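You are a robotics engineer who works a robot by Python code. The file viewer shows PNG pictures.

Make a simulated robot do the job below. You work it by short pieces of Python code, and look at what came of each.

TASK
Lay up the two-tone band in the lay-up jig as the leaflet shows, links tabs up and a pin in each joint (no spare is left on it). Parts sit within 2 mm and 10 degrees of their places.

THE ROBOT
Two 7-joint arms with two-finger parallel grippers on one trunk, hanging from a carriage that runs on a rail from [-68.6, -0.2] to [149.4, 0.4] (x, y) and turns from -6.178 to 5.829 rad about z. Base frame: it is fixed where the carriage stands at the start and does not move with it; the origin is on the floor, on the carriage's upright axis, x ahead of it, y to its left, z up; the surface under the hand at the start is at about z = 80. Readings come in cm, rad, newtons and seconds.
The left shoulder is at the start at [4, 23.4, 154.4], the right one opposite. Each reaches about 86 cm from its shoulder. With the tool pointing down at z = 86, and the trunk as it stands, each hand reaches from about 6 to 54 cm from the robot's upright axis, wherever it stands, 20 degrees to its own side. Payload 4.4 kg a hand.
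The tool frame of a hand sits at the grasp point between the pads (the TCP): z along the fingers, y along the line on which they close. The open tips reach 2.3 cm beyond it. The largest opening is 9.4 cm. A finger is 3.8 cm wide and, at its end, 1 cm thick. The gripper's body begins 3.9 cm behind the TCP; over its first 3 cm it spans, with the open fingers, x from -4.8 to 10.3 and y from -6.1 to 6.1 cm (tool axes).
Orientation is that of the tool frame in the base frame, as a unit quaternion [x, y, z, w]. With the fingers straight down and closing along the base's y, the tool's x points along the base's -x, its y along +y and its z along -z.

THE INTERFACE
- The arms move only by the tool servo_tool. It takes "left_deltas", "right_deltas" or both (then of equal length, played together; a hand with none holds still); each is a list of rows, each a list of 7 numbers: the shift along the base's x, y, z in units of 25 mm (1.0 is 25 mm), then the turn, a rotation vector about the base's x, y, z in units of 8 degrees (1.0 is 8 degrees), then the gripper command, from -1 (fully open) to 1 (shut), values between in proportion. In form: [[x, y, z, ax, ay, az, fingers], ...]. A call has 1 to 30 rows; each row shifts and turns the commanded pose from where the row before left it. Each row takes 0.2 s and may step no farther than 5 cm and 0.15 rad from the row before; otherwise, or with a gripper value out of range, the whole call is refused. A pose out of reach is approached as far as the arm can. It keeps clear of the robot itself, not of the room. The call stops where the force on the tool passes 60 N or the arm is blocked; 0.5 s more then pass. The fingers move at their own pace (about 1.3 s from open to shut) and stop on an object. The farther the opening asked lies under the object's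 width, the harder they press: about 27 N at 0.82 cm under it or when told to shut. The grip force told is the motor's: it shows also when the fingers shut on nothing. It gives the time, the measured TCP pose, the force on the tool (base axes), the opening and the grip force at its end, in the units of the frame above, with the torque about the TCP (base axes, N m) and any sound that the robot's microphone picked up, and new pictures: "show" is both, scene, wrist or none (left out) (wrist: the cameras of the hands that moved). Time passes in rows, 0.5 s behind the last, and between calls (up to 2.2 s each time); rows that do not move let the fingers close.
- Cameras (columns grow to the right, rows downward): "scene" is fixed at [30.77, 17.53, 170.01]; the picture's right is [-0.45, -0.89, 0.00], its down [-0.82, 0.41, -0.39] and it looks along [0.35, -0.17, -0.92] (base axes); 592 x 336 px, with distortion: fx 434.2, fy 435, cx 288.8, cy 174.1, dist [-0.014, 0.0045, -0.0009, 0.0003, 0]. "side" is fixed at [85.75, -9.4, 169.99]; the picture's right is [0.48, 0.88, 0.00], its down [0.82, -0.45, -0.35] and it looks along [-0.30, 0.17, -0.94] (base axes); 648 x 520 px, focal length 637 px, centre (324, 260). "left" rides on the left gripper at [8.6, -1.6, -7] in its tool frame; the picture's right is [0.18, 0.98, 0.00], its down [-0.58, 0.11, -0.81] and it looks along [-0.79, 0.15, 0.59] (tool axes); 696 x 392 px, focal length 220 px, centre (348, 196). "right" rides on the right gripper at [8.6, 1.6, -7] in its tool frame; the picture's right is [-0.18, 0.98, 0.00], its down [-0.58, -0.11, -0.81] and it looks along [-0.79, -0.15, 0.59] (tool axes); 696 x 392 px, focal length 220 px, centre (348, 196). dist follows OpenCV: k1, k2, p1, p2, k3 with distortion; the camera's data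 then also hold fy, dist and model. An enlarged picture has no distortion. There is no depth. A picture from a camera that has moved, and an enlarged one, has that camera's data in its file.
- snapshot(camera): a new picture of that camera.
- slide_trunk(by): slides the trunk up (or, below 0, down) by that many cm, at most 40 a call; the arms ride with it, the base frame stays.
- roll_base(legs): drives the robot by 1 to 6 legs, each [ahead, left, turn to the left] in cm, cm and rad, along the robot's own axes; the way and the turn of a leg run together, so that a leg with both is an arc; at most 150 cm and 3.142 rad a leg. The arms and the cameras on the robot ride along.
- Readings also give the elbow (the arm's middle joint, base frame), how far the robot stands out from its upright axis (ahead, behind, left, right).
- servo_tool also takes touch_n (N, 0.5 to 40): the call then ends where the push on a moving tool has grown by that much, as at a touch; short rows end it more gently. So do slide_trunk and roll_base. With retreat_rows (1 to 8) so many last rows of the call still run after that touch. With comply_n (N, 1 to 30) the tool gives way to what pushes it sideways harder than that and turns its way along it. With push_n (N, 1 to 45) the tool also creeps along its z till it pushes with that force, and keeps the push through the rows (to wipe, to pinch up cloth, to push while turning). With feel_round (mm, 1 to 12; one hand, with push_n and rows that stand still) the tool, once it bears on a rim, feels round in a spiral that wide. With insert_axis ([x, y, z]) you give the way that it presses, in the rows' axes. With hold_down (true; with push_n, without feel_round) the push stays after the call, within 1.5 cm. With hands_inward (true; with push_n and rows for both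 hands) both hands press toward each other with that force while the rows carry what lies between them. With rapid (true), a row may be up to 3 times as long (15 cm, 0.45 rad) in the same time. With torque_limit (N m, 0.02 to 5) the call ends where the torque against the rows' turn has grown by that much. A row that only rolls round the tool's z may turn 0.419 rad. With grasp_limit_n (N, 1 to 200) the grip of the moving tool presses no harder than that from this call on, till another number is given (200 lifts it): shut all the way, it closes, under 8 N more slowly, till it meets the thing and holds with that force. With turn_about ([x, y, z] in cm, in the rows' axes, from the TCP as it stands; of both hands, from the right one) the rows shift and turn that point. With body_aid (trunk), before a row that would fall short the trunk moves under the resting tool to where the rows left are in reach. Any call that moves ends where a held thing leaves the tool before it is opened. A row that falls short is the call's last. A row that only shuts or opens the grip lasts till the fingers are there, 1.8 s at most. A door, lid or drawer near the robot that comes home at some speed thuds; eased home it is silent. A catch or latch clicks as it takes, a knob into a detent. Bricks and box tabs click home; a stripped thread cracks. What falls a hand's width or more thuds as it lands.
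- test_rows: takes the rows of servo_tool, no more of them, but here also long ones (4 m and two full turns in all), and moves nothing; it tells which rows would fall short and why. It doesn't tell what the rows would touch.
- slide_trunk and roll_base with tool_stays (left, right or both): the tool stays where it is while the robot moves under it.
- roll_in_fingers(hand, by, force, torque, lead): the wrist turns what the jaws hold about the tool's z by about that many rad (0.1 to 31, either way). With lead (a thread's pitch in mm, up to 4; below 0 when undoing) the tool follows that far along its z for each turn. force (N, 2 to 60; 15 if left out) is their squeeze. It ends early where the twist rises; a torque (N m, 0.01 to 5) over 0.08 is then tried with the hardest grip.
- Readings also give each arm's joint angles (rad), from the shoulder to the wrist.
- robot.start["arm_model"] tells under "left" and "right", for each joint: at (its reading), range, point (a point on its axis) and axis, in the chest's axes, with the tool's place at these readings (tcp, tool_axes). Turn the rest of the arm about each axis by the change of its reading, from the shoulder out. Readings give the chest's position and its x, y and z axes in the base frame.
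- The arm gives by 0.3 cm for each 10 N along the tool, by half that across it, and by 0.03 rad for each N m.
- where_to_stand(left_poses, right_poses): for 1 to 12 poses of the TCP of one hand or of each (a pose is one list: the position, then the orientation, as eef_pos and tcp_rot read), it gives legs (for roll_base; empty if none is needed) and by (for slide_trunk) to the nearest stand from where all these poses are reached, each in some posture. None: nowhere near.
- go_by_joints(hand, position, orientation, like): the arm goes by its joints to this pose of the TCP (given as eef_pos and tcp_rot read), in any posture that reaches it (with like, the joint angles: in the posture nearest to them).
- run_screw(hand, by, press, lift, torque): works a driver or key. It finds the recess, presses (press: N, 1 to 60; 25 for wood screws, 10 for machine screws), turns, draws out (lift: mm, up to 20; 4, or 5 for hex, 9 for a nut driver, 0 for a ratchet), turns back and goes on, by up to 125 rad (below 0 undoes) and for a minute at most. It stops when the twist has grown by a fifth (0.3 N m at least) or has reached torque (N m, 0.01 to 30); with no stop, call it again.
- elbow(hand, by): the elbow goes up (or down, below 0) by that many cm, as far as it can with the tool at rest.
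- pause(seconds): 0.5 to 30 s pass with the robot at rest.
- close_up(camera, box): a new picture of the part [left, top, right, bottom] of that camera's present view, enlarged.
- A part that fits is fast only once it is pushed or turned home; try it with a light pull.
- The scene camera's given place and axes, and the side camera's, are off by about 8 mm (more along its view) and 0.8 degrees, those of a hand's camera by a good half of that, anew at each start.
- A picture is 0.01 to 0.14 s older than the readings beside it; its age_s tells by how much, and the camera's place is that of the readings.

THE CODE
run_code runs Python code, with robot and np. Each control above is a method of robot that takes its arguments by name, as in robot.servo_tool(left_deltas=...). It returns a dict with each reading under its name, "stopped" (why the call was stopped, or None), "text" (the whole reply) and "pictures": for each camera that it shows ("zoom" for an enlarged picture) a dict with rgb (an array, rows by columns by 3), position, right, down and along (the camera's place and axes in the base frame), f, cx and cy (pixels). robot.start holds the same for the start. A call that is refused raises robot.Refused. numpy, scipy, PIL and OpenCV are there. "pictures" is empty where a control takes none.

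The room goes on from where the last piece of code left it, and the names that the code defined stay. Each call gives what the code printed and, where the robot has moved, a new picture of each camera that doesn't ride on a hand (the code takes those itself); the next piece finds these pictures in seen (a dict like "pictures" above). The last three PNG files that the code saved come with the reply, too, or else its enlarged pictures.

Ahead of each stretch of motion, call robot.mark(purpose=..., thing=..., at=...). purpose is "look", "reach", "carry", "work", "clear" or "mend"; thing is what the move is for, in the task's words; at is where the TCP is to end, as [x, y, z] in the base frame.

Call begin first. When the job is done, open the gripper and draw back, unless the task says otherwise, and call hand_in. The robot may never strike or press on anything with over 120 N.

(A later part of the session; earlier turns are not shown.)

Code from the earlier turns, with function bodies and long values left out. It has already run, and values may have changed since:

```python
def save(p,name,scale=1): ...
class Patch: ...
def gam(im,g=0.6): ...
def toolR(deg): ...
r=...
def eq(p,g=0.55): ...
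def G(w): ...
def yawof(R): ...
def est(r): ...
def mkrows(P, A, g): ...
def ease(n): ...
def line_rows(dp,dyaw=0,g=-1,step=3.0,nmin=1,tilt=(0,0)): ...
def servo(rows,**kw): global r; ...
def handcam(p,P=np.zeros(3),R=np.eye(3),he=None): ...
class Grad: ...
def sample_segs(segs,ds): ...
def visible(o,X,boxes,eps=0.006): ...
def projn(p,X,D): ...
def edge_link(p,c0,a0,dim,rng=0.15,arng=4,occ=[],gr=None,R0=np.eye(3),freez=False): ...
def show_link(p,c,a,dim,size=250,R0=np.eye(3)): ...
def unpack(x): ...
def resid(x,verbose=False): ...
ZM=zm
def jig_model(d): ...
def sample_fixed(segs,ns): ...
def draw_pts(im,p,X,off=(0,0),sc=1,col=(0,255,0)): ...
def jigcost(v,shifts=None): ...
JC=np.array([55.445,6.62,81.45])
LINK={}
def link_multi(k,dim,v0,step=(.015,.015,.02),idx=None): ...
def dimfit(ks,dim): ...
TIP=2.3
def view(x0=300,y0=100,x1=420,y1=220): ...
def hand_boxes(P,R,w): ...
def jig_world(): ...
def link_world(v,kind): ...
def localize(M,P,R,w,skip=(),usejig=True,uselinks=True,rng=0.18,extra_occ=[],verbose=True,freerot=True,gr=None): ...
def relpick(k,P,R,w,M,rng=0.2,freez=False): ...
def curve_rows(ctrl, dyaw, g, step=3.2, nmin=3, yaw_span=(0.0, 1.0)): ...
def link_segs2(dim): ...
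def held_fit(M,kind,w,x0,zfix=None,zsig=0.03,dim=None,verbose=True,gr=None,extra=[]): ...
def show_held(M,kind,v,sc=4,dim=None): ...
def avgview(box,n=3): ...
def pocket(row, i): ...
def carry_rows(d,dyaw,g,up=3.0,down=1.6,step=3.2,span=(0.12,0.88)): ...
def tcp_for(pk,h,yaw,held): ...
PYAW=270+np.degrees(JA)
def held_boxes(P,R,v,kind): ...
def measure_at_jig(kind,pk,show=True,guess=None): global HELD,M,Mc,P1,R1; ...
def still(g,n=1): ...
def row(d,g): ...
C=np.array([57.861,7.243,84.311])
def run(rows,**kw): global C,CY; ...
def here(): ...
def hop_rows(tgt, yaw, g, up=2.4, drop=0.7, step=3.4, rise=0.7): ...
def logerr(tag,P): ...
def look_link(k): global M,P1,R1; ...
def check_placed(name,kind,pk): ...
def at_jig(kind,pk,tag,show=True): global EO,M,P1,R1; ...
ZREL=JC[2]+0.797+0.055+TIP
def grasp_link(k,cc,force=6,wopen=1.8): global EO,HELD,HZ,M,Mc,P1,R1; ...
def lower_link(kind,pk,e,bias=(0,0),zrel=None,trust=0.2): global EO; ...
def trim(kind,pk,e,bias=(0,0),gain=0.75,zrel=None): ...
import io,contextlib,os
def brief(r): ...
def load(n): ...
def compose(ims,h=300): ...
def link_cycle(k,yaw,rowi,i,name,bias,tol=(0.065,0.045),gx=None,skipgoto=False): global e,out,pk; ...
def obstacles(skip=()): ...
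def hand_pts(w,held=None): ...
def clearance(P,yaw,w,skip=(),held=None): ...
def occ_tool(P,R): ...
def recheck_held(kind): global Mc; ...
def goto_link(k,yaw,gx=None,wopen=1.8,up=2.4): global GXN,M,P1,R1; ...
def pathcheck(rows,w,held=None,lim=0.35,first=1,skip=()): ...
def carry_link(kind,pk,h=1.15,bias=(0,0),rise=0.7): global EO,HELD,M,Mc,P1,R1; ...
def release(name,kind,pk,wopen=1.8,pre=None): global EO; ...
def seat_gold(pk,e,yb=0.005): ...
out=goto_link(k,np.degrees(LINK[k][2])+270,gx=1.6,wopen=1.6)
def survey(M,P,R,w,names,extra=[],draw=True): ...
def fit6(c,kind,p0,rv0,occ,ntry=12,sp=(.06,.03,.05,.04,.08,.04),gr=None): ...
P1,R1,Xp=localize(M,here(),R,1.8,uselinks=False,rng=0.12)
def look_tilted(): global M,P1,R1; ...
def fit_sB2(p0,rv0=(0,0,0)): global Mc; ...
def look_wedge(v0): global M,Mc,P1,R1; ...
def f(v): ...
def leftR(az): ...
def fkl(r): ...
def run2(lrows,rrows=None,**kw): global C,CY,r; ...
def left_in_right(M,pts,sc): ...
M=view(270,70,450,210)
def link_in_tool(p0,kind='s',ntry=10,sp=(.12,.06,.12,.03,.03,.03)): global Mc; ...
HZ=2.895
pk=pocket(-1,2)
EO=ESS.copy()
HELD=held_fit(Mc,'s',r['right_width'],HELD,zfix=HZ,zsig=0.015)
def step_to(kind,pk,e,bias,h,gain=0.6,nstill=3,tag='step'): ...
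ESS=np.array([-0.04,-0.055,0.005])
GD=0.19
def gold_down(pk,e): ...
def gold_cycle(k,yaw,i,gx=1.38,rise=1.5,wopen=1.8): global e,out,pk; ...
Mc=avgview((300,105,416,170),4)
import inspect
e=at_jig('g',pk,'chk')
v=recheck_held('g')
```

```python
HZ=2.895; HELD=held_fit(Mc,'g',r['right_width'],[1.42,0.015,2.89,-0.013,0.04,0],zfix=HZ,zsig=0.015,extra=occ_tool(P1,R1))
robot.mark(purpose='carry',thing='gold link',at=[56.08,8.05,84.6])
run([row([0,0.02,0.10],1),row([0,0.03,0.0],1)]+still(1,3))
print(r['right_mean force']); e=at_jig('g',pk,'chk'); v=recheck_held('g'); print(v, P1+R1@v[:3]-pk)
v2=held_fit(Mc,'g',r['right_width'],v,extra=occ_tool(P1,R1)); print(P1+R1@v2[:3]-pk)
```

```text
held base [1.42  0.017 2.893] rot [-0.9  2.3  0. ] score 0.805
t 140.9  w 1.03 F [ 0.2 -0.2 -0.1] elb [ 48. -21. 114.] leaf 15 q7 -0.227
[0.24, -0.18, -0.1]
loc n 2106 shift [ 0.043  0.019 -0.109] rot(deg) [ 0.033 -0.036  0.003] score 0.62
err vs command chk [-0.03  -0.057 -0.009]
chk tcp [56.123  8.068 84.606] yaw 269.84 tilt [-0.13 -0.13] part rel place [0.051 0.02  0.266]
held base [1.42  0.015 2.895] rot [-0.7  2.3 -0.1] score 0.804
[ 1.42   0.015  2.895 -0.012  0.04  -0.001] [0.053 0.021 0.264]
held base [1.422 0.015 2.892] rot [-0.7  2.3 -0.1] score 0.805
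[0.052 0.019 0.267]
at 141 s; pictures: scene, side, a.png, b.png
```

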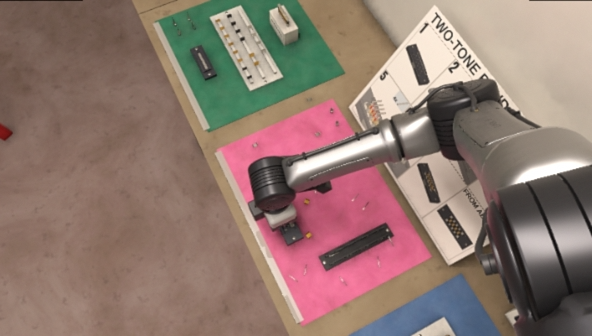

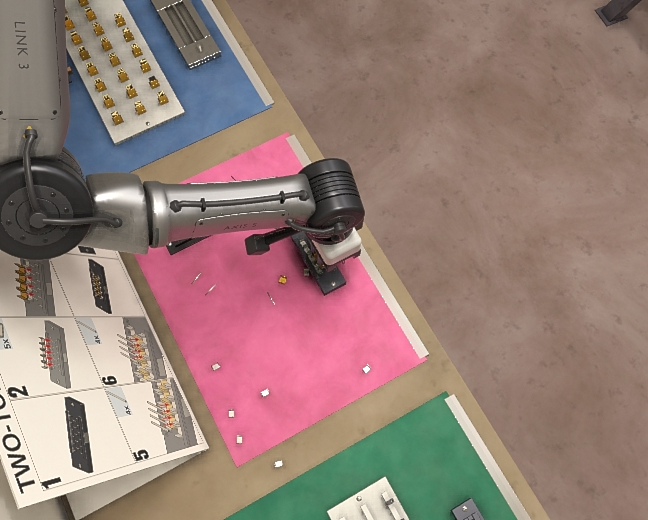

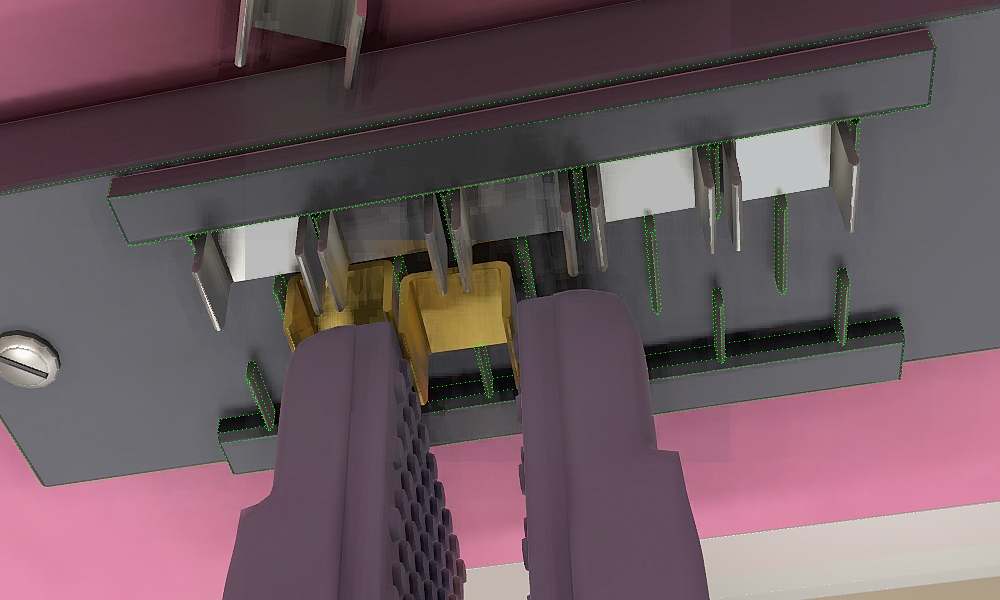

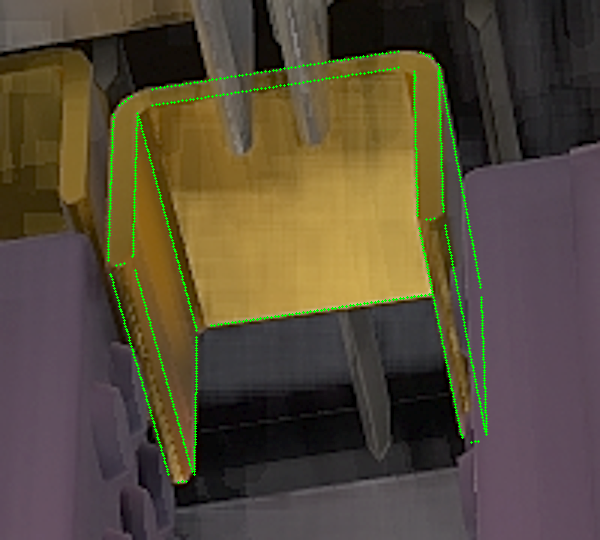

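```python
release('gP2','g',pk,pre=[-0.035,-0.005,0])
Ms=view(220,60,560,200); P,R=est(r); P1,R1,Xp=localize(Ms,here(),R,r['right_width'],uselinks=False,rng=0.09)
im=survey(Ms,P1,R1,r['right_width'],['sB0','sB1','sB2','sB3','sB4','gP3','gP2']); save(im[100:750,350:1400],'a.png',1)
```

```text
t 141.8  w 1.8 F [-0.5 -0.4 -0.2] elb [ 48. -21. 114.] leaf 15 q7 -0.225
loc n 2052 shift [-0.06   0.069  0.004] rot(deg) [ 0.043 -0.023  0.037] score 0.61
placed gP2 offset mm [-0.18  0.11  0.  ] yaw -0.2 score 0.75
loc n 2061 shift [-0.053  0.051  0.015] rot(deg) [0.003 0.034 0.054] score 0.61
sB0 [-0.2   0.39] yaw 0.2 score 0.70
sB1 [-0.16  0.22] yaw -0.2 score 0.74
sB2 [0.21 0.21] yaw -0.3 score 0.75
sB3 [ 0.25 -0.01] yaw -0.0 score 0.73
sB4 [ 0.09 -0.14] yaw -0.4 score 0.75
gP3 [-0.21  0.2 ] yaw -0.0 score 0.75
gP2 [-0.18  0.14] yaw -0.3 score 0.75
at 142 s; pictures: scene, side, b.png, a.png
```

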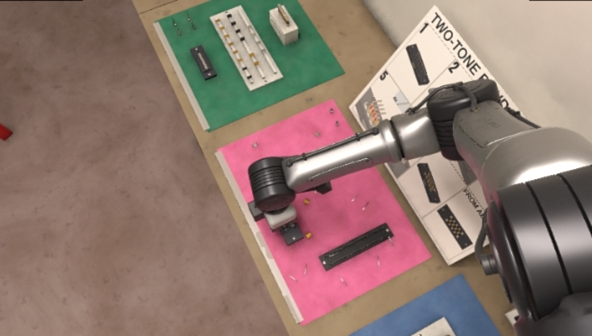

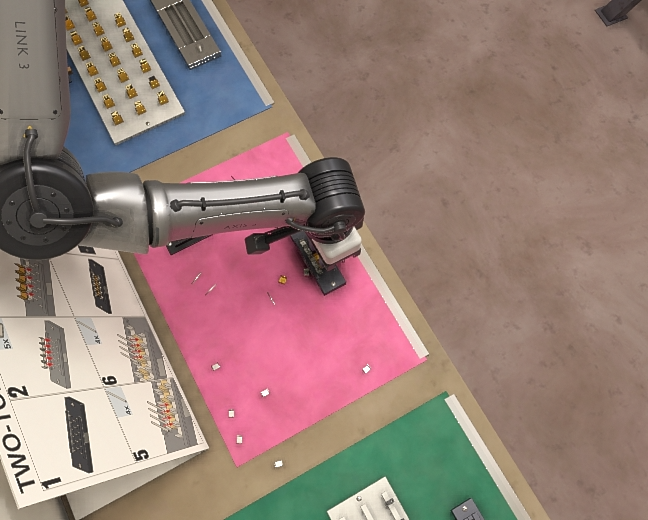

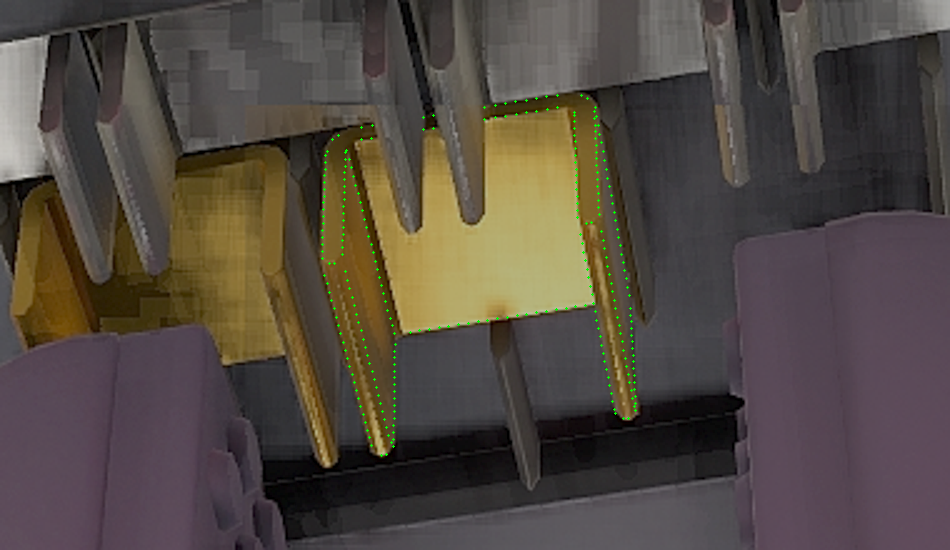

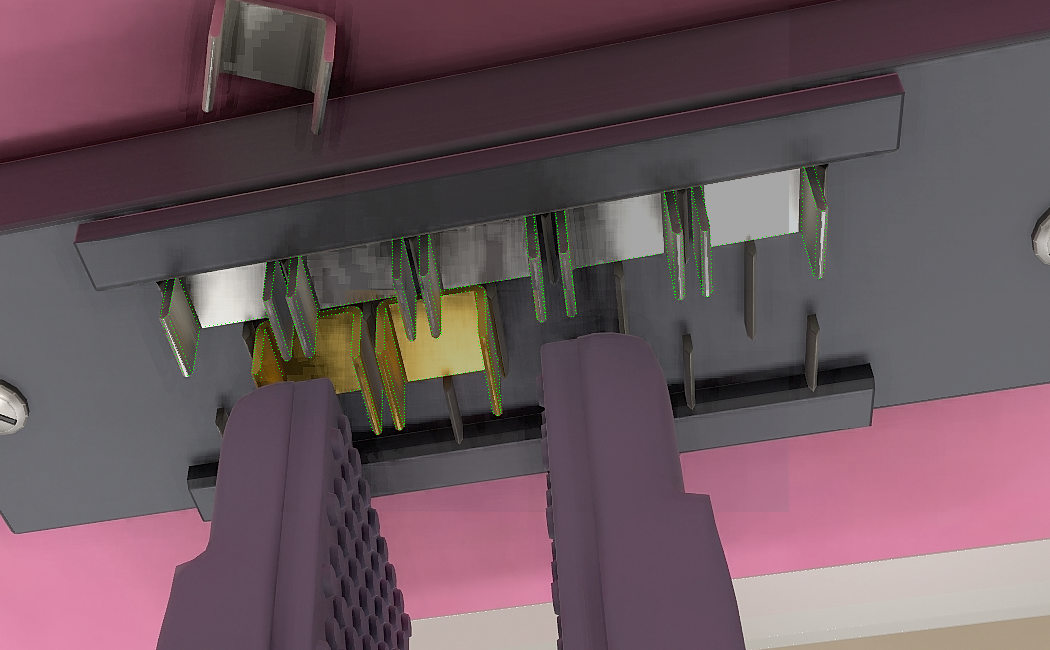

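```python
def hbox(gx): return (300,110,416,175) if gx>0.8 else (305,125,421,190) if gx>-0.4 else (310,135,426,200)
def grasp_link(k,cc,force=6,wopen=1.8):
    global P1,R1,HELD,HZ,EO,M,Mc
    yaw=yawof(R1); tgt=np.r_[cc[:2]-GXN*toolR(yaw)[:2,0],cc[2]+0.797-GD+TIP]
    EO=0.5*(P1-C)+0.5*ESS; d=tgt-here(); g=G(wopen)
    run([row([d[0],d[1],d[2]*0.45],g),row([0,0,d[2]*0.4],g),row([0,0,d[2]*0.15],g)]+still(g,1)+still(1,1),grasp_limit_n=force)
    P,R=est(r); w=r['right_width']; zb=cc[2]; old=LINK.pop(k)
    M=view(60,10,696,250); P1,R1,Xp=localize(M,here(),R,w,rng=0.09,extra_occ=link_world(old,k[0])[1]); logerr('grasp',P1); EO=ESS.copy()
    HZ=P1[2]-zb+(R1@[GXN,0,0])[2]
    Mc=avgview(hbox(GXN),2); HELD=held_fit(Mc,k[0],w,[GXN,0,HZ,0,0,0],zfix=HZ,zsig=0.015); v2=held_fit(Mc,k[0],w,HELD)
    print('HZ loc',HZ,'free',v2[2],'width',w)
    if abs(v2[2]-HZ)<0.15: HZ=0.45*HZ+0.55*v2[2]
    HELD=held_fit(Mc,k[0],w,v2,zfix=HZ,zsig=0.015); save(show_held(Mc,k[0],HELD,3),'b.png')
    assert 0.97<w<1.1
def carry_link(kind,pk,h=1.15,bias=(0,0),rise=0.7):
    global P1,R1,HELD,EO,M,Mc,HZ
    tgt=tcp_for(pk+[bias[0],bias[1],0],h,PYAW,HELD)
    rows=hop_rows(tgt,PYAW,1,up=2.9,drop=0.6,rise=rise); pathcheck(rows,1.04,HELD,lim=0.2)
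    robot.mark(purpose='carry',thing='steel link' if kind=='s' else 'gold link',at=[float(tgt[0]),float(tgt[1]),84.6])
    run(rows)
    w=r['right_width']; assert 0.97<w<1.1
    Mc=avgview(hbox(HELD[0]),2); v2=held_fit(Mc,kind,w,HELD)
    if abs(v2[2]-HZ)<0.12: HZ=0.6*HZ+0.4*v2[2]
    HELD=held_fit(Mc,kind,w,v2,zfix=HZ,zsig=0.015); save(show_held(Mc,kind,HELD,3),'b.png')
    return at_jig(kind,pk,'hover')
def recheck_held(kind):
    global Mc
    Mc=avgview(hbox(HELD[0]),2); v=held_fit(Mc,kind,r['right_width'],HELD,zfix=HZ,zsig=0.015,extra=occ_tool(P1,R1)); save(show_held(Mc,kind,v,3),'b.png'); return v
for gx in (0.2,0.4,0.6,0.8,1.0):
    p=np.r_[LINK['g3'][:2]-gx*toolR(223.5)[:2,0],ZM+0.797-GD+TIP]; print(gx,clearance(p,223.5,1.8,('g3',))[:2])
```

```text
0.2 [(0.63, 's0'), (1.4, 'jig')]
0.4 [(0.44, 's0'), (1.26, 'jig')]
0.6 [(0.26, 's0'), (1.12, 'jig')]
0.8 [(0.07, 's0'), (0.99, 'jig')]
1.0 [(0.0, 's0'), (0.85, 'jig')]
at 142 s; pictures: none, as the robot has not moved
```

```python
out=goto_link('g3',223.5,gx=0.4,wopen=1.8); print(out)
```

```text
path rows 9 least clearance (0.77, 'gP3', np.float64(1.0))
t 144.0  w 1.8 F [ 0.5 -0.8  0.3] elb [ 40. -25. 112.] leaf 11 q7 0.307
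loc n 4390 shift [-0.01   0.052 -0.005] rot(deg) [-0.012  0.045  0.017] score 0.69
err vs command pre [-0.123 -0.016 -0.003]
link [56.345  0.469 80.261] map [56.339  0.472] yaw 132.6 score 0.75 in tool [ 0.367 -0.084  3.989]
(array([56.345,  0.469, 80.261]), np.float64(2.313544906545974), np.float64(0.7496192307032059))
at 144 s; pictures: scene, side, a.png
```

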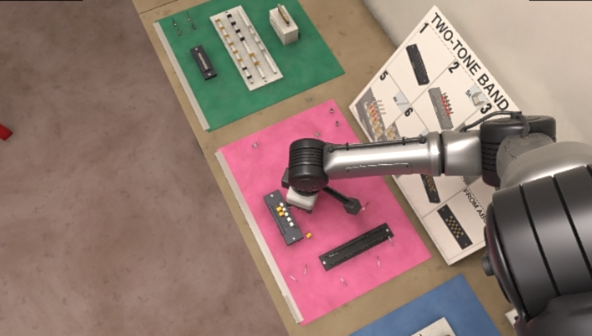

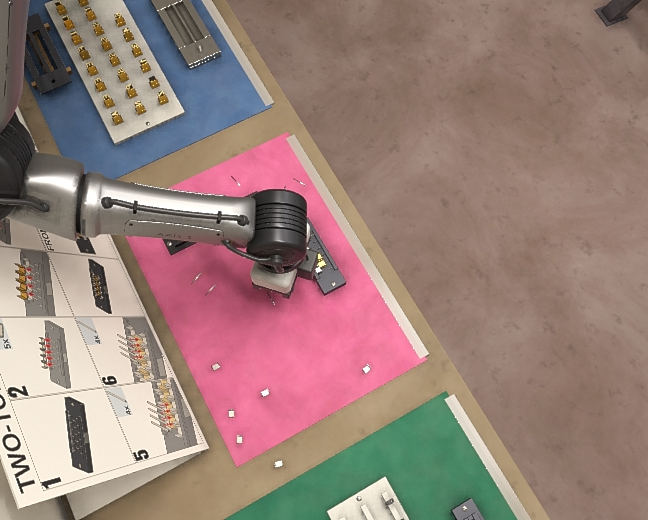

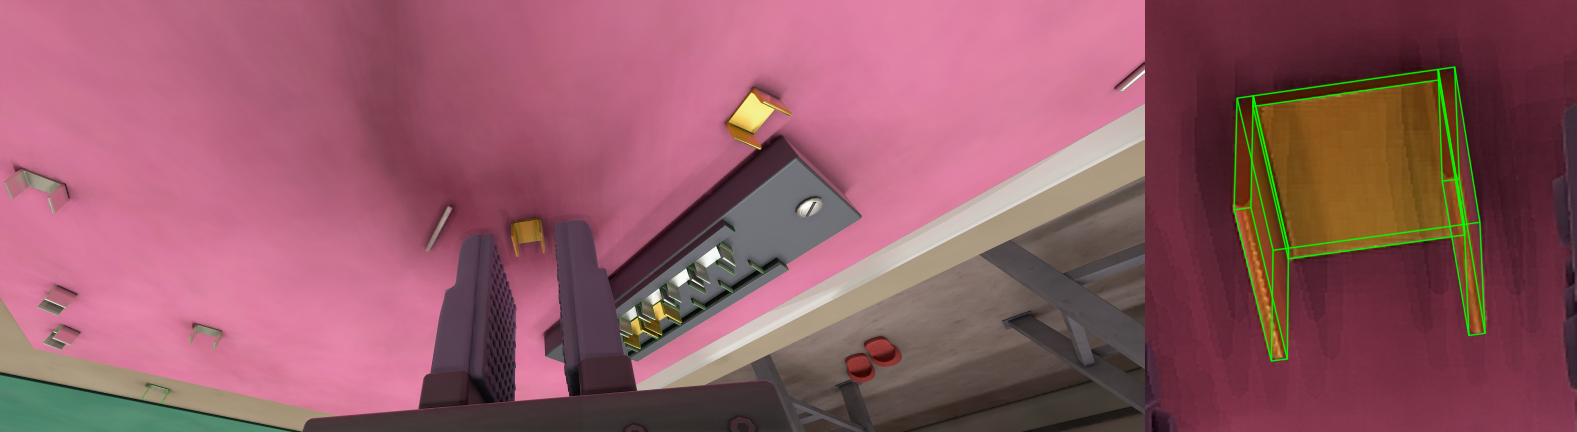

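```python
cc,a,s=out
grasp_link('g3',cc); im1=load('b.png'); pk=pocket(0,1); e=carry_link('g',pk,bias=(0,0.13),rise=1.5); compose([im1,load('b.png')],400)
```

```text
t 145.9  w 1.03 F [-0.  0.  0.] elb [ 40. -25. 112.] leaf 11 q7 0.295
loc n 3797 shift [-0.048  0.005  0.01 ] rot(deg) [-0.003  0.079  0.103] score 0.69
err vs command grasp [-0.13  -0.03   0.011]
held base [0.337 0.032 2.918] rot [-2.6 -1.   0. ] score 0.828
held base [0.301 0.026 2.957] rot [-2.7 -1.2 -0.1] score 0.827
HZ loc 2.9171341903719017 free 2.956890532442431 width 1.03
held base [0.317 0.029 2.94 ] rot [-2.7 -1.1 -0. ] score 0.827
path rows 9 least clearance (0.38, 'gP2', np.float64(9.0))
t 148.0  w 1.03 F [ 0.8 -0.8  0.2] elb [ 47. -22. 114.] leaf 14 q7 -0.187
held base [0.333 0.032 2.921] rot [-3.2 -0.8 -0.1] score 0.839
held base [0.324 0.031 2.931] rot [-3.2 -0.8 -0.1] score 0.839
loc n 1890 shift [-0.059  0.032  0.052] rot(deg) [ 0.013  0.01  -0.016] score 0.63
err vs command hover [-0.099 -0.023  0.057]
hover tcp [54.814  7.098 85.592] yaw 269.98 tilt [-0.09 -0.07] part rel place [-0.066  0.152  1.211]
at 148 s; pictures: scene, side, c.png
```

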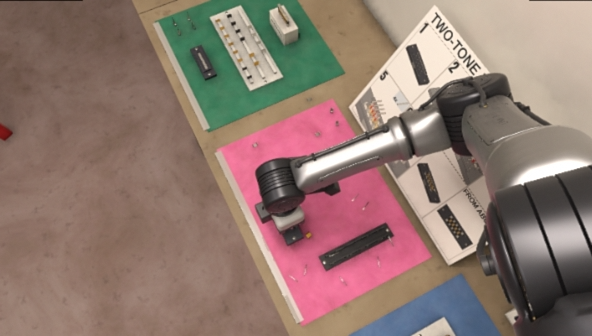

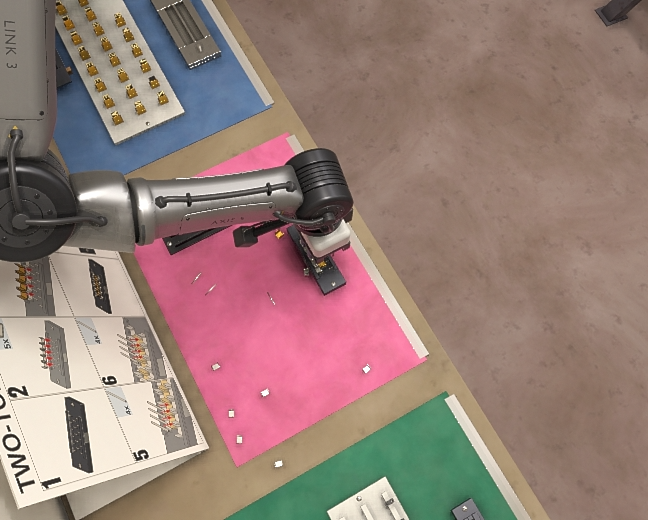

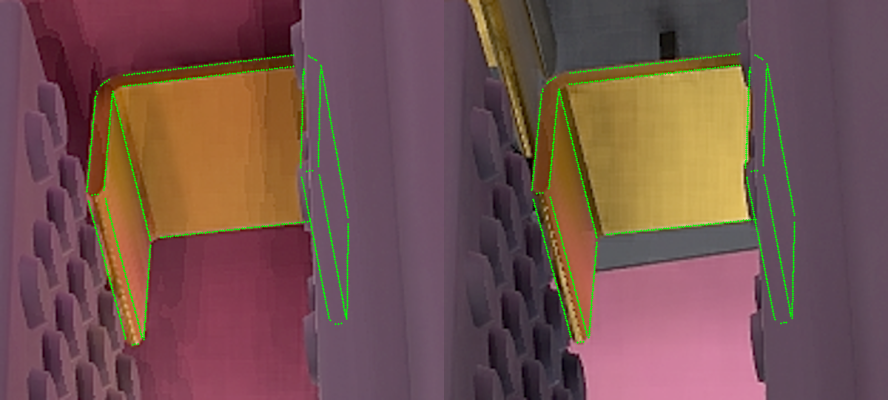

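```python
def gold_down(pk,e,yb=0.008):
    if abs(e[0])>0.08 or abs(e[1]-0.13)>0.07: e=step_to('g',pk,e,(0,0.13),0.98,gain=0.6)
    e=step_to('g',pk,e,(0,0.13),0.48,gain=0.4,nstill=2)
    e=step_to('g',pk,e,(0,yb),0.41,gain=0.75)
    hrel=ZREL-JC[2]-HZ
    for t in range(3):
        if abs(e[1]-yb)<0.03 and abs(e[0])<0.07 and e[2]<hrel+0.04: break
        e=step_to('g',pk,e,(0,yb),hrel+0.01 if abs(e[1]-yb)<0.06 else e[2],gain=0.45)
    v=recheck_held('g'); print('held change',v[:3]-HELD[:3],np.degrees(v[3:]-HELD[3:]))
    return e,v
e,v=gold_down(pk,e)
```

```text
t 149.1  w 1.03 F [-0.  0.  0.] elb [ 47. -22. 114.] leaf 14 q7 -0.194
loc n 1831 shift [-0.024 -0.069 -0.032] rot(deg) [ 0.009  0.005 -0.071] score 0.64
err vs command step [-0.123 -0.092  0.025]
step tcp [54.817  7.02  84.828] yaw 269.93 tilt [-0.09 -0.07] part rel place [-0.064  0.074  0.448]
t 150.0  w 1.03 F [0.2 0.3 0.1] elb [ 47. -22. 114.] leaf 14 q7 -0.195
loc n 1727 shift [ 0.04  -0.009  0.062] rot(deg) [-0.01   0.021  0.062] score 0.63
err vs command step [-0.084 -0.101  0.086]
step tcp [54.905  6.962 84.853] yaw 269.82 tilt [-0.02 -0.17] part rel place [0.026 0.011 0.472]
t 151.1  w 1.03 F [-0.   0.1 -0.1] elb [ 47. -22. 114.] leaf 14 q7 -0.199
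loc n 1712 shift [ 0.028 -0.005 -0.007] rot(deg) [-0.051 -0.003  0.041] score 0.64
err vs command step [-0.055 -0.106  0.079]
step tcp [54.921  6.956 84.603] yaw 269.88 tilt [-0.08 -0.13] part rel place [0.04  0.007 0.223]
held base [0.325 0.033 2.931] rot [-3.2 -0.7 -0.5] score 0.838
held change [ 0.001  0.002 -0.001] [-0.019  0.047 -0.4  ]
at 151 s; pictures: scene, side, a.png, b.png
```

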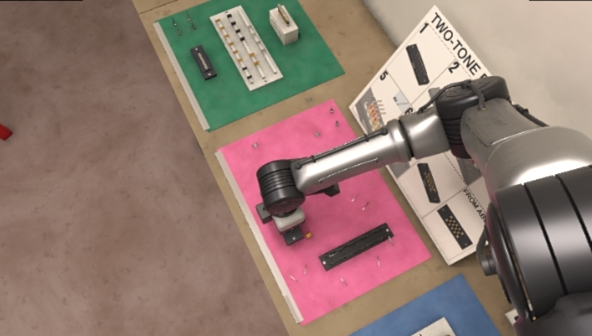

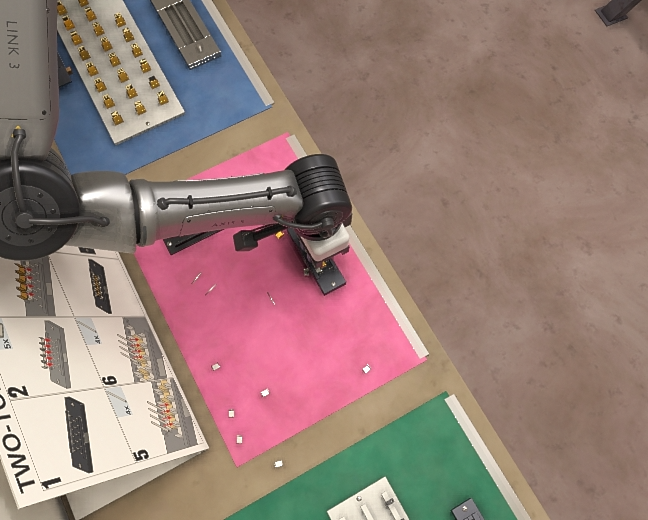

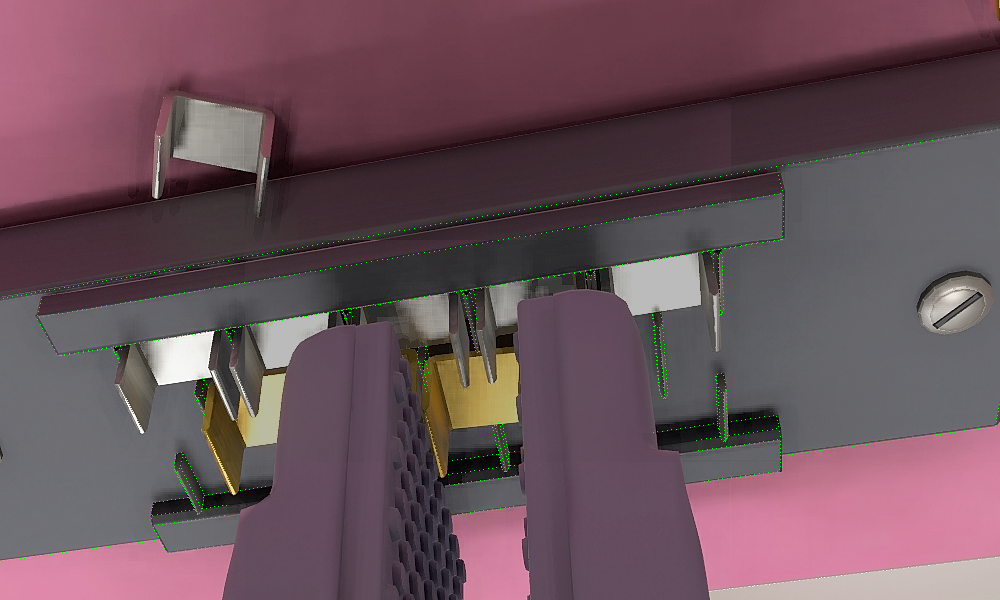

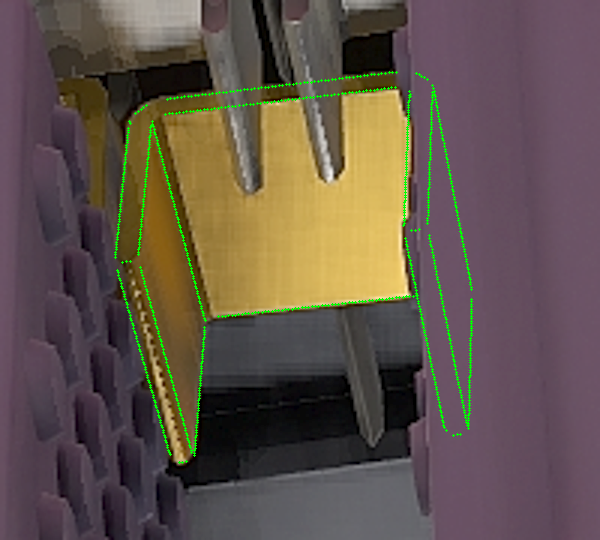

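```python
release('gP1','g',pk,pre=[-0.015,0.0,0.045])
```

```text
t 151.8  w 1.83 F [ 0.5 -0.2  0.4] elb [ 47. -22. 114.] leaf 14 q7 -0.199
loc n 1710 shift [ 0.024  0.015 -0.077] rot(deg) [ 0.016 -0.034  0.014] score 0.63
placed gP1 offset mm [0.07 0.04 0.  ] yaw -0.2 score 0.78
at 152 s; pictures: scene, side, b.png
```

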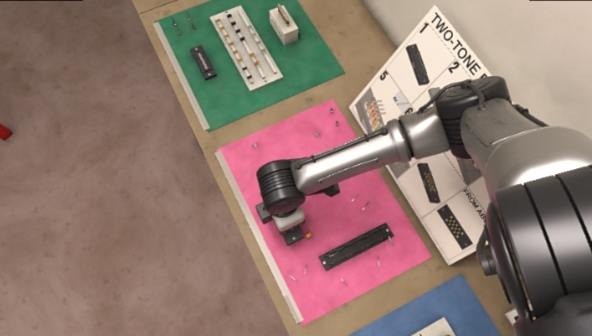

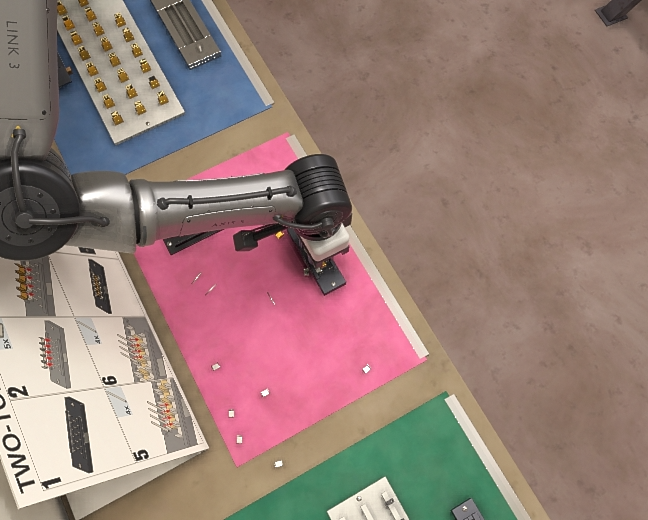

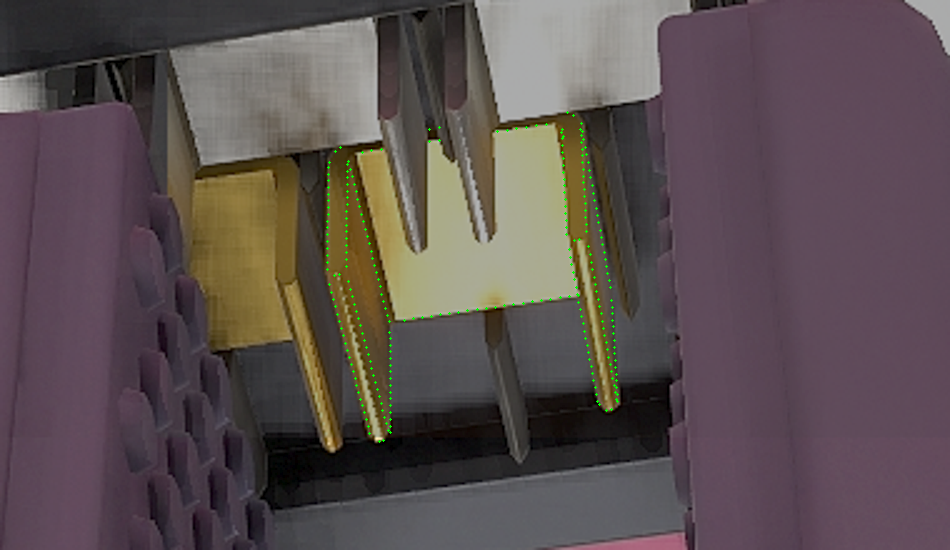

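```python
print(LINK['g1'])
for yw in (281.6,101.6):
  for w in (1.5,1.8):
    print(yw,w,[(gx,clearance(np.r_[LINK['g1'][:2]-gx*toolR(yw)[:2,0],ZM+0.797-GD+TIP],yw,w,('g1',))[0]) for gx in (-1.5,-1.4,-1.2,-1.0,-0.6,0,0.6,1.0,1.4)])
print([ (n,c,lo,hi) for n,(R,c,lo,hi) in obstacles(()) if n=='jig'])
```

```text
[49.566  3.435  0.202 80.261]
281.6 1.5 [(-1.5, (0.55, 'jig')), (-1.4, (0.45, 'jig')), (-1.2, (0.25, 'jig')), (-1.0, (0.06, 'jig')), (-0.6, (0.0, 'jig')), (0, (0.0, 'jig')), (0.6, (0.0, 'jig')), (1.0, (0.0, 'jig')), (1.4, (0.0, 'jig'))]
281.6 1.8 [(-1.5, (0.52, 'jig')), (-1.4, (0.42, 'jig')), (-1.2, (0.22, 'jig')), (-1.0, (0.03, 'jig')), (-0.6, (0.0, 'jig')), (0, (0.0, 'jig')), (0.6, (0.0, 'jig')), (1.0, (0.0, 'jig')), (1.4, (0.0, 'jig'))]
101.6 1.5 [(-1.5, (0.0, 'jig')), (-1.4, (0.0, 'jig')), (-1.2, (0.0, 'jig')), (-1.0, (0.0, 'jig')), (-0.6, (0.0, 'jig')), (0, (0.0, 'jig')), (0.6, (0.0, 'jig')), (1.0, (0.06, 'jig')), (1.4, (0.45, 'jig'))]
101.6 1.8 [(-1.5, (0.0, 'jig')), (-1.4, (0.0, 'jig')), (-1.2, (0.0, 'jig')), (-1.0, (0.0, 'jig')), (-0.6, (0.0, 'jig')), (0, (0.0, 'jig')), (0.6, (0.0, 'jig')), (1.0, (0.03, 'jig')), (1.4, (0.42, 'jig'))]
[('jig', array([55.445,  6.62 , 81.45 ]), (-5.95, -1.87, -1.2), (5.95, 1.87, 0))]
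at 152 s; pictures: none, as the robot has not moved
```

```python
out=goto_link('g1',281.6,gx=-1.35,wopen=1.8,up=1.8); print(out)
```

```text
path rows 7 least clearance (0.63, 'jig', np.float64(7.0))
t 153.5  w 1.83 F [-0.7 -1.4 -0.1] elb [ 45. -26. 117.] leaf 12 q7 -0.283
loc n 2932 shift [-0.025  0.034  0.022] rot(deg) [ 0.008 -0.017  0.043] score 0.75
err vs command pre [-0.098  0.002  0.021]
link [49.571  3.438 80.261] map [49.566  3.435] yaw 12.7 score 0.81 in tool [-1.284 -0.037  4.013]
(array([49.571,  3.438, 80.261]), np.float64(0.2213964038837378), np.float64(0.8136507358648508))
at 154 s; pictures: scene, side, a.png
```

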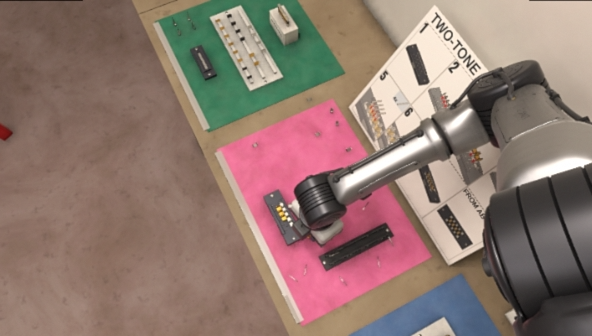

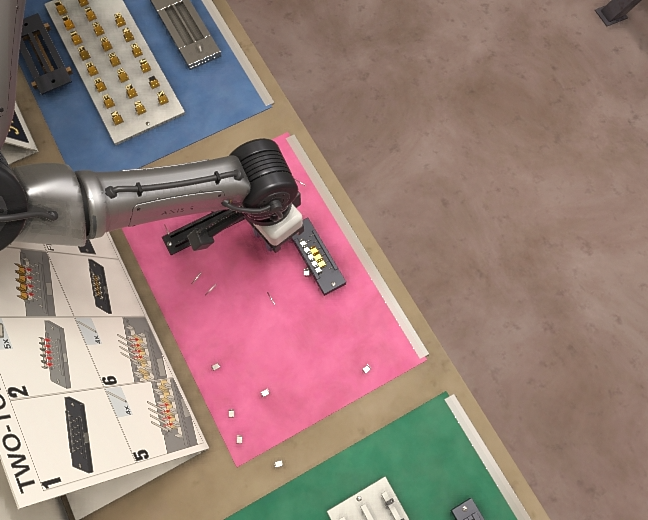

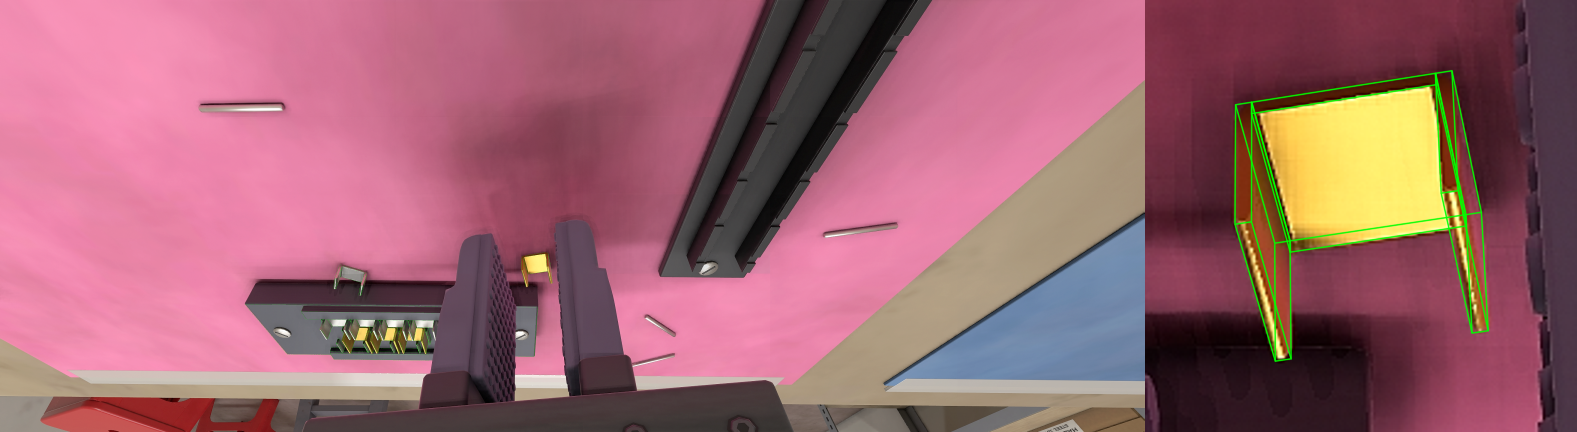

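```python
cc,a,s=out
grasp_link('g1',cc); im1=load('b.png'); pk=pocket(0,0); e=carry_link('g',pk,bias=(0,0.13),rise=1.6); compose([im1,load('b.png'),load('a.png')],380)
```

```text
t 155.5  w 1.02 F [-0.2  0.1  0.1] elb [ 46. -26. 116.] leaf 12 q7 -0.293
loc n 2744 shift [-0.045 -0.005  0.008] rot(deg) [-0.006 -0.062  0.049] score 0.74
err vs command grasp [-0.114 -0.031  0.021]
held base [-1.375  0.035  2.914] rot [-3.1 -0.  -0.7] score 0.861
held base [-1.374  0.036  2.914] rot [-3.1 -0.  -0.7] score 0.861
HZ loc 2.9144605647598514 free 2.913706867147039 width 1.02
held base [-1.374  0.036  2.914] rot [-3.1 -0.  -0.7] score 0.861
path rows 7 least clearance (0.39, 'gP1', np.float64(7.0))
t 157.2  w 1.02 F [-0.3 -0.5  0.2] elb [ 46. -24. 115.] leaf 13 q7 -0.173
held base [-1.374  0.029  2.913] rot [-2.4  0.3 -0.5] score 0.856
held base [-1.374  0.029  2.913] rot [-2.4  0.3 -0.5] score 0.856
loc n 1250 shift [-0.064  0.004  0.038] rot(deg) [ 0.033  0.022 -0.05 ] score 0.67
err vs command hover [-0.104 -0.051  0.043]
hover tcp [53.62   5.377 85.552] yaw 270.11 tilt [-0.02  0.03] part rel place [-0.058  0.136  1.19 ]
at 157 s; pictures: scene, side, c.png
```

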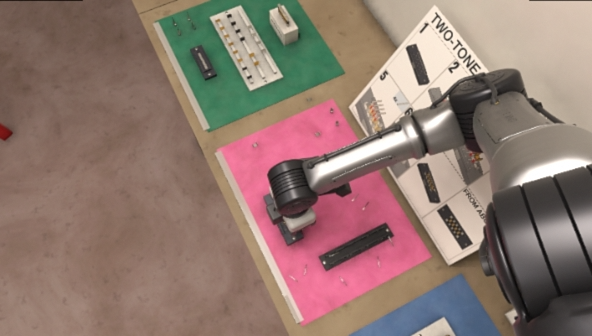

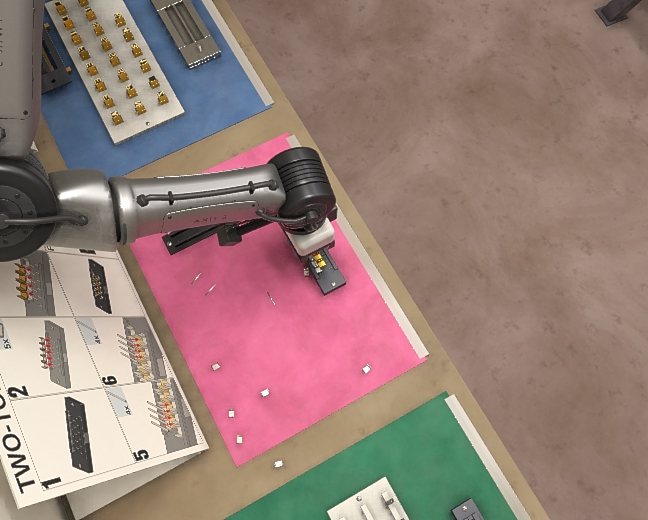

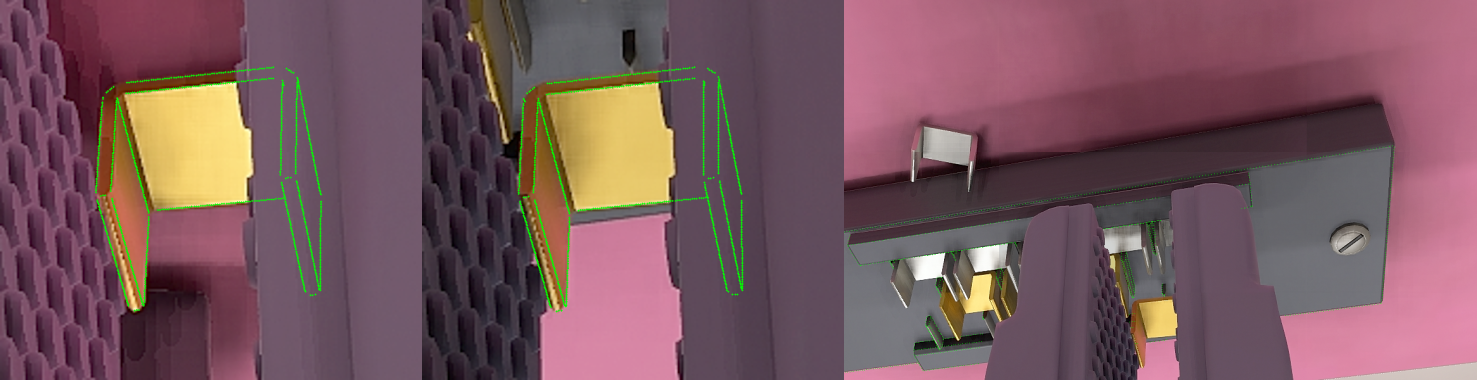

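```python
e,v=gold_down(pk,e); im1=load('b.png'); im0=load('a.png')
def pre_rel(e,bias=(0,0)):
    dz=max(0,ZREL-0.02-(C[2]+ESS[2]))
    return [float(np.clip((bias[0]-e[0])*0.4,-0.03,0.03)),0,float(min(dz,0.06))]
if abs(e[1]-0.005)<0.035 and abs(e[0])<0.08 and np.abs(np.degrees(v[3:]-HELD[3:])).max()<2 and e[2]<0.29:
    release('gP0','g',pk,pre=pre_rel(e)); compose([im1,load('b.png')],400)
else: print('NOT RELEASED')
```

```text
t 158.3  w 1.02 F [ 0.1 -0.2  0.4] elb [ 46. -24. 115.] leaf 13 q7 -0.182
loc n 1180 shift [ 0.027  0.065 -0.023] rot(deg) [ 0.007  0.024 -0.037] score 0.68
err vs command step [-0.076  0.015  0.02 ]
step tcp [53.67   5.439 84.819] yaw 270.12 tilt [0.06 0.09] part rel place [-0.004  0.201  0.458]
t 159.2  w 1.02 F [ 0.1 -0.2 -0.1] elb [ 46. -24. 115.] leaf 13 q7 -0.182
loc n 1116 shift [ 0.007 -0.053  0.044] rot(deg) [ 0.064 -0.048  0.003] score 0.69
err vs command step [-0.069 -0.038  0.064]
step tcp [53.68   5.242 84.816] yaw 270.16 tilt [-0.03 -0.02] part rel place [ 0.001 -0.002  0.452]
t 160.3  w 1.02 F [ 0.2 -0.2  0.1] elb [ 46. -24. 115.] leaf 13 q7 -0.185
loc n 1017 shift [0.001 0.011 0.009] rot(deg) [ 0.044 -0.078 -0.013] score 0.69
err vs command step [-0.068 -0.027  0.074]
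step tcp [53.681  5.257 84.621] yaw 270.15 tilt [-0.   -0.04] part rel place [0.004 0.012 0.257]
held base [-1.372  0.031  2.915] rot [-2.4  0.  -0.8] score 0.840
held change [0.002 0.002 0.001] [ 0.072 -0.269 -0.324]
t 161.0  w 1.86 F [-0.3  0.2  0. ] elb [ 46. -24. 115.] leaf 13 q7 -0.185
loc n 1183 shift [-0.011 -0.003 -0.044] rot(deg) [-0.004 -0.01  -0.039] score 0.69
placed gP0 offset mm [-0.18 -0.11  0.  ] yaw 0.5 score 0.81
at 161 s; pictures: scene, side, c.png
```

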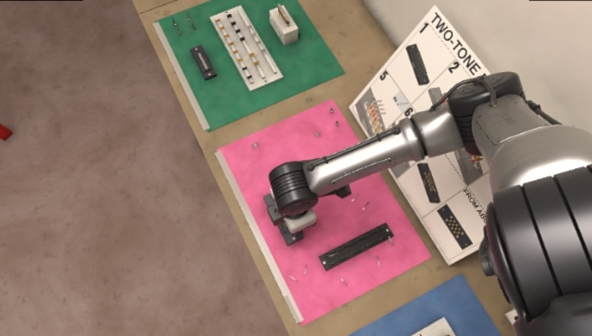

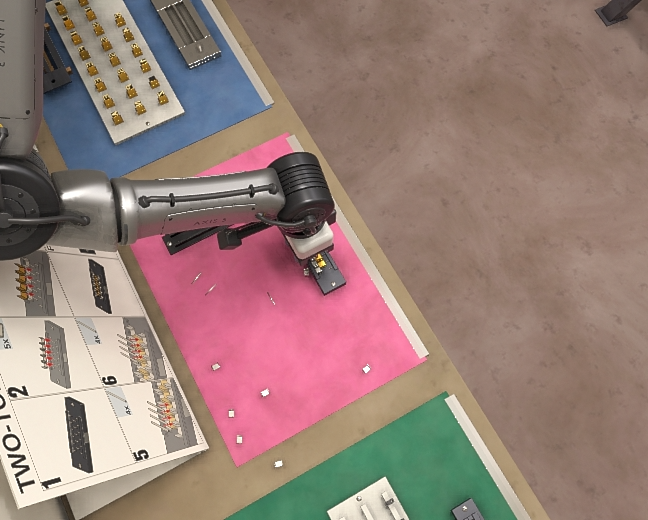

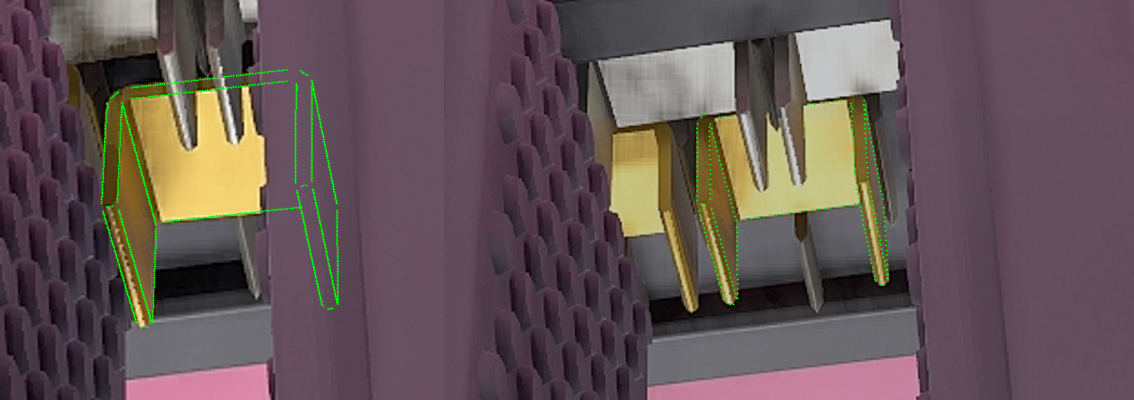

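```python
import types
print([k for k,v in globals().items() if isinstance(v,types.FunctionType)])
print(r['text'] if 'text' in r else r)
print({k:v for k,v in LINK.items() if len(k)<=3 and k[1].isdigit()})
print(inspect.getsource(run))
for gx in (-1.5,-1.7,-1.9,-2.0):
    yw=np.degrees(LINK['s0'][2])%180+90; yw=yw if yw>200 else yw+180
    print(yw,gx,clearance(np.r_[LINK['s0'][:2]-gx*toolR(yw)[:2,0],ZM+0.797-GD+TIP],yw,1.5,('s0',)))
```

```text
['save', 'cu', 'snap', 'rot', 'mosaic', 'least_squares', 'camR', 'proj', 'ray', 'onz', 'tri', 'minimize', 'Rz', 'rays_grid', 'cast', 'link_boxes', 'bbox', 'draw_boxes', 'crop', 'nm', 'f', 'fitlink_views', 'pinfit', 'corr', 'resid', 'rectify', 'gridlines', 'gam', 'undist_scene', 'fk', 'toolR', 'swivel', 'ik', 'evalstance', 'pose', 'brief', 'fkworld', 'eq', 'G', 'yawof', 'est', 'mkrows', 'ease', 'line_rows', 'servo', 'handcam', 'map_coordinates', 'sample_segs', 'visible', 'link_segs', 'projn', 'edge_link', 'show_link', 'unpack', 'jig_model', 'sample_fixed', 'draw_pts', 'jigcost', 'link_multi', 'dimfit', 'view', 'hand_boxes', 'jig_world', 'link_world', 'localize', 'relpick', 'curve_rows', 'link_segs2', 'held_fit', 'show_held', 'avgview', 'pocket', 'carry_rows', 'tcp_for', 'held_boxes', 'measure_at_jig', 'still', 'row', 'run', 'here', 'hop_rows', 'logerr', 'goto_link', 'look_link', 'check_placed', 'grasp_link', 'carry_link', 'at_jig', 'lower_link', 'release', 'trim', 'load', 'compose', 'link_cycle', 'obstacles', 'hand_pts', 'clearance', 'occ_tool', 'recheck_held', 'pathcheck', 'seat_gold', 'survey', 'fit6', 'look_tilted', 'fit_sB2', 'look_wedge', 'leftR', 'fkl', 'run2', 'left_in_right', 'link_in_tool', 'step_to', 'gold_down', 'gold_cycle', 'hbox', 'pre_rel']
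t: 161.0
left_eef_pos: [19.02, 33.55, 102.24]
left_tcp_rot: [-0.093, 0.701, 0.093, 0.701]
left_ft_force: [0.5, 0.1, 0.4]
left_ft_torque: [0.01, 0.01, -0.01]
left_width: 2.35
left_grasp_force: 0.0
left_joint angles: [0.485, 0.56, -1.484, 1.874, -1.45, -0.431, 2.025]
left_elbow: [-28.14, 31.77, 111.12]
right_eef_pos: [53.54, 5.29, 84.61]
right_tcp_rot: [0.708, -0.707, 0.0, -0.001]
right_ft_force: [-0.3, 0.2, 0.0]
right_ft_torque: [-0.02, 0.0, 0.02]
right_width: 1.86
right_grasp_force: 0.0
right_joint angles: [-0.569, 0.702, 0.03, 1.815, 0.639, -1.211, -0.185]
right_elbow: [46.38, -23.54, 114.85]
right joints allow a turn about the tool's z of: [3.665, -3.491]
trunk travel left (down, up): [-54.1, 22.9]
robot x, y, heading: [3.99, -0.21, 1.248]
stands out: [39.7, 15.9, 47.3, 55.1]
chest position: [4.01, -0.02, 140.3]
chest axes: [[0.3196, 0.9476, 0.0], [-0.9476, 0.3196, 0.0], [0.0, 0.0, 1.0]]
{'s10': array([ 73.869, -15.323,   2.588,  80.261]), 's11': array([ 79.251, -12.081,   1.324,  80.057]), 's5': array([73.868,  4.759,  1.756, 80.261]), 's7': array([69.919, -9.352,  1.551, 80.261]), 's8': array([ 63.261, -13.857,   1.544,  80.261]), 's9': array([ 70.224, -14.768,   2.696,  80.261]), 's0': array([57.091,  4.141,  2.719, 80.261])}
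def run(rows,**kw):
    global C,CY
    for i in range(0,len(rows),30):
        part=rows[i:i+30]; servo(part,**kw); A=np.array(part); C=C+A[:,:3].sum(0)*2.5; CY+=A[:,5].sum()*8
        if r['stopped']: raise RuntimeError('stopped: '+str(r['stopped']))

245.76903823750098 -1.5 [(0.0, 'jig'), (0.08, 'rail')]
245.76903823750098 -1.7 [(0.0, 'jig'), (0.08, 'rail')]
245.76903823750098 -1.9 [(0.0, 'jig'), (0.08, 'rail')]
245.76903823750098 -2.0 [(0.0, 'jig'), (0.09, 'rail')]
at 161 s; pictures: none, as the robot has not moved
```

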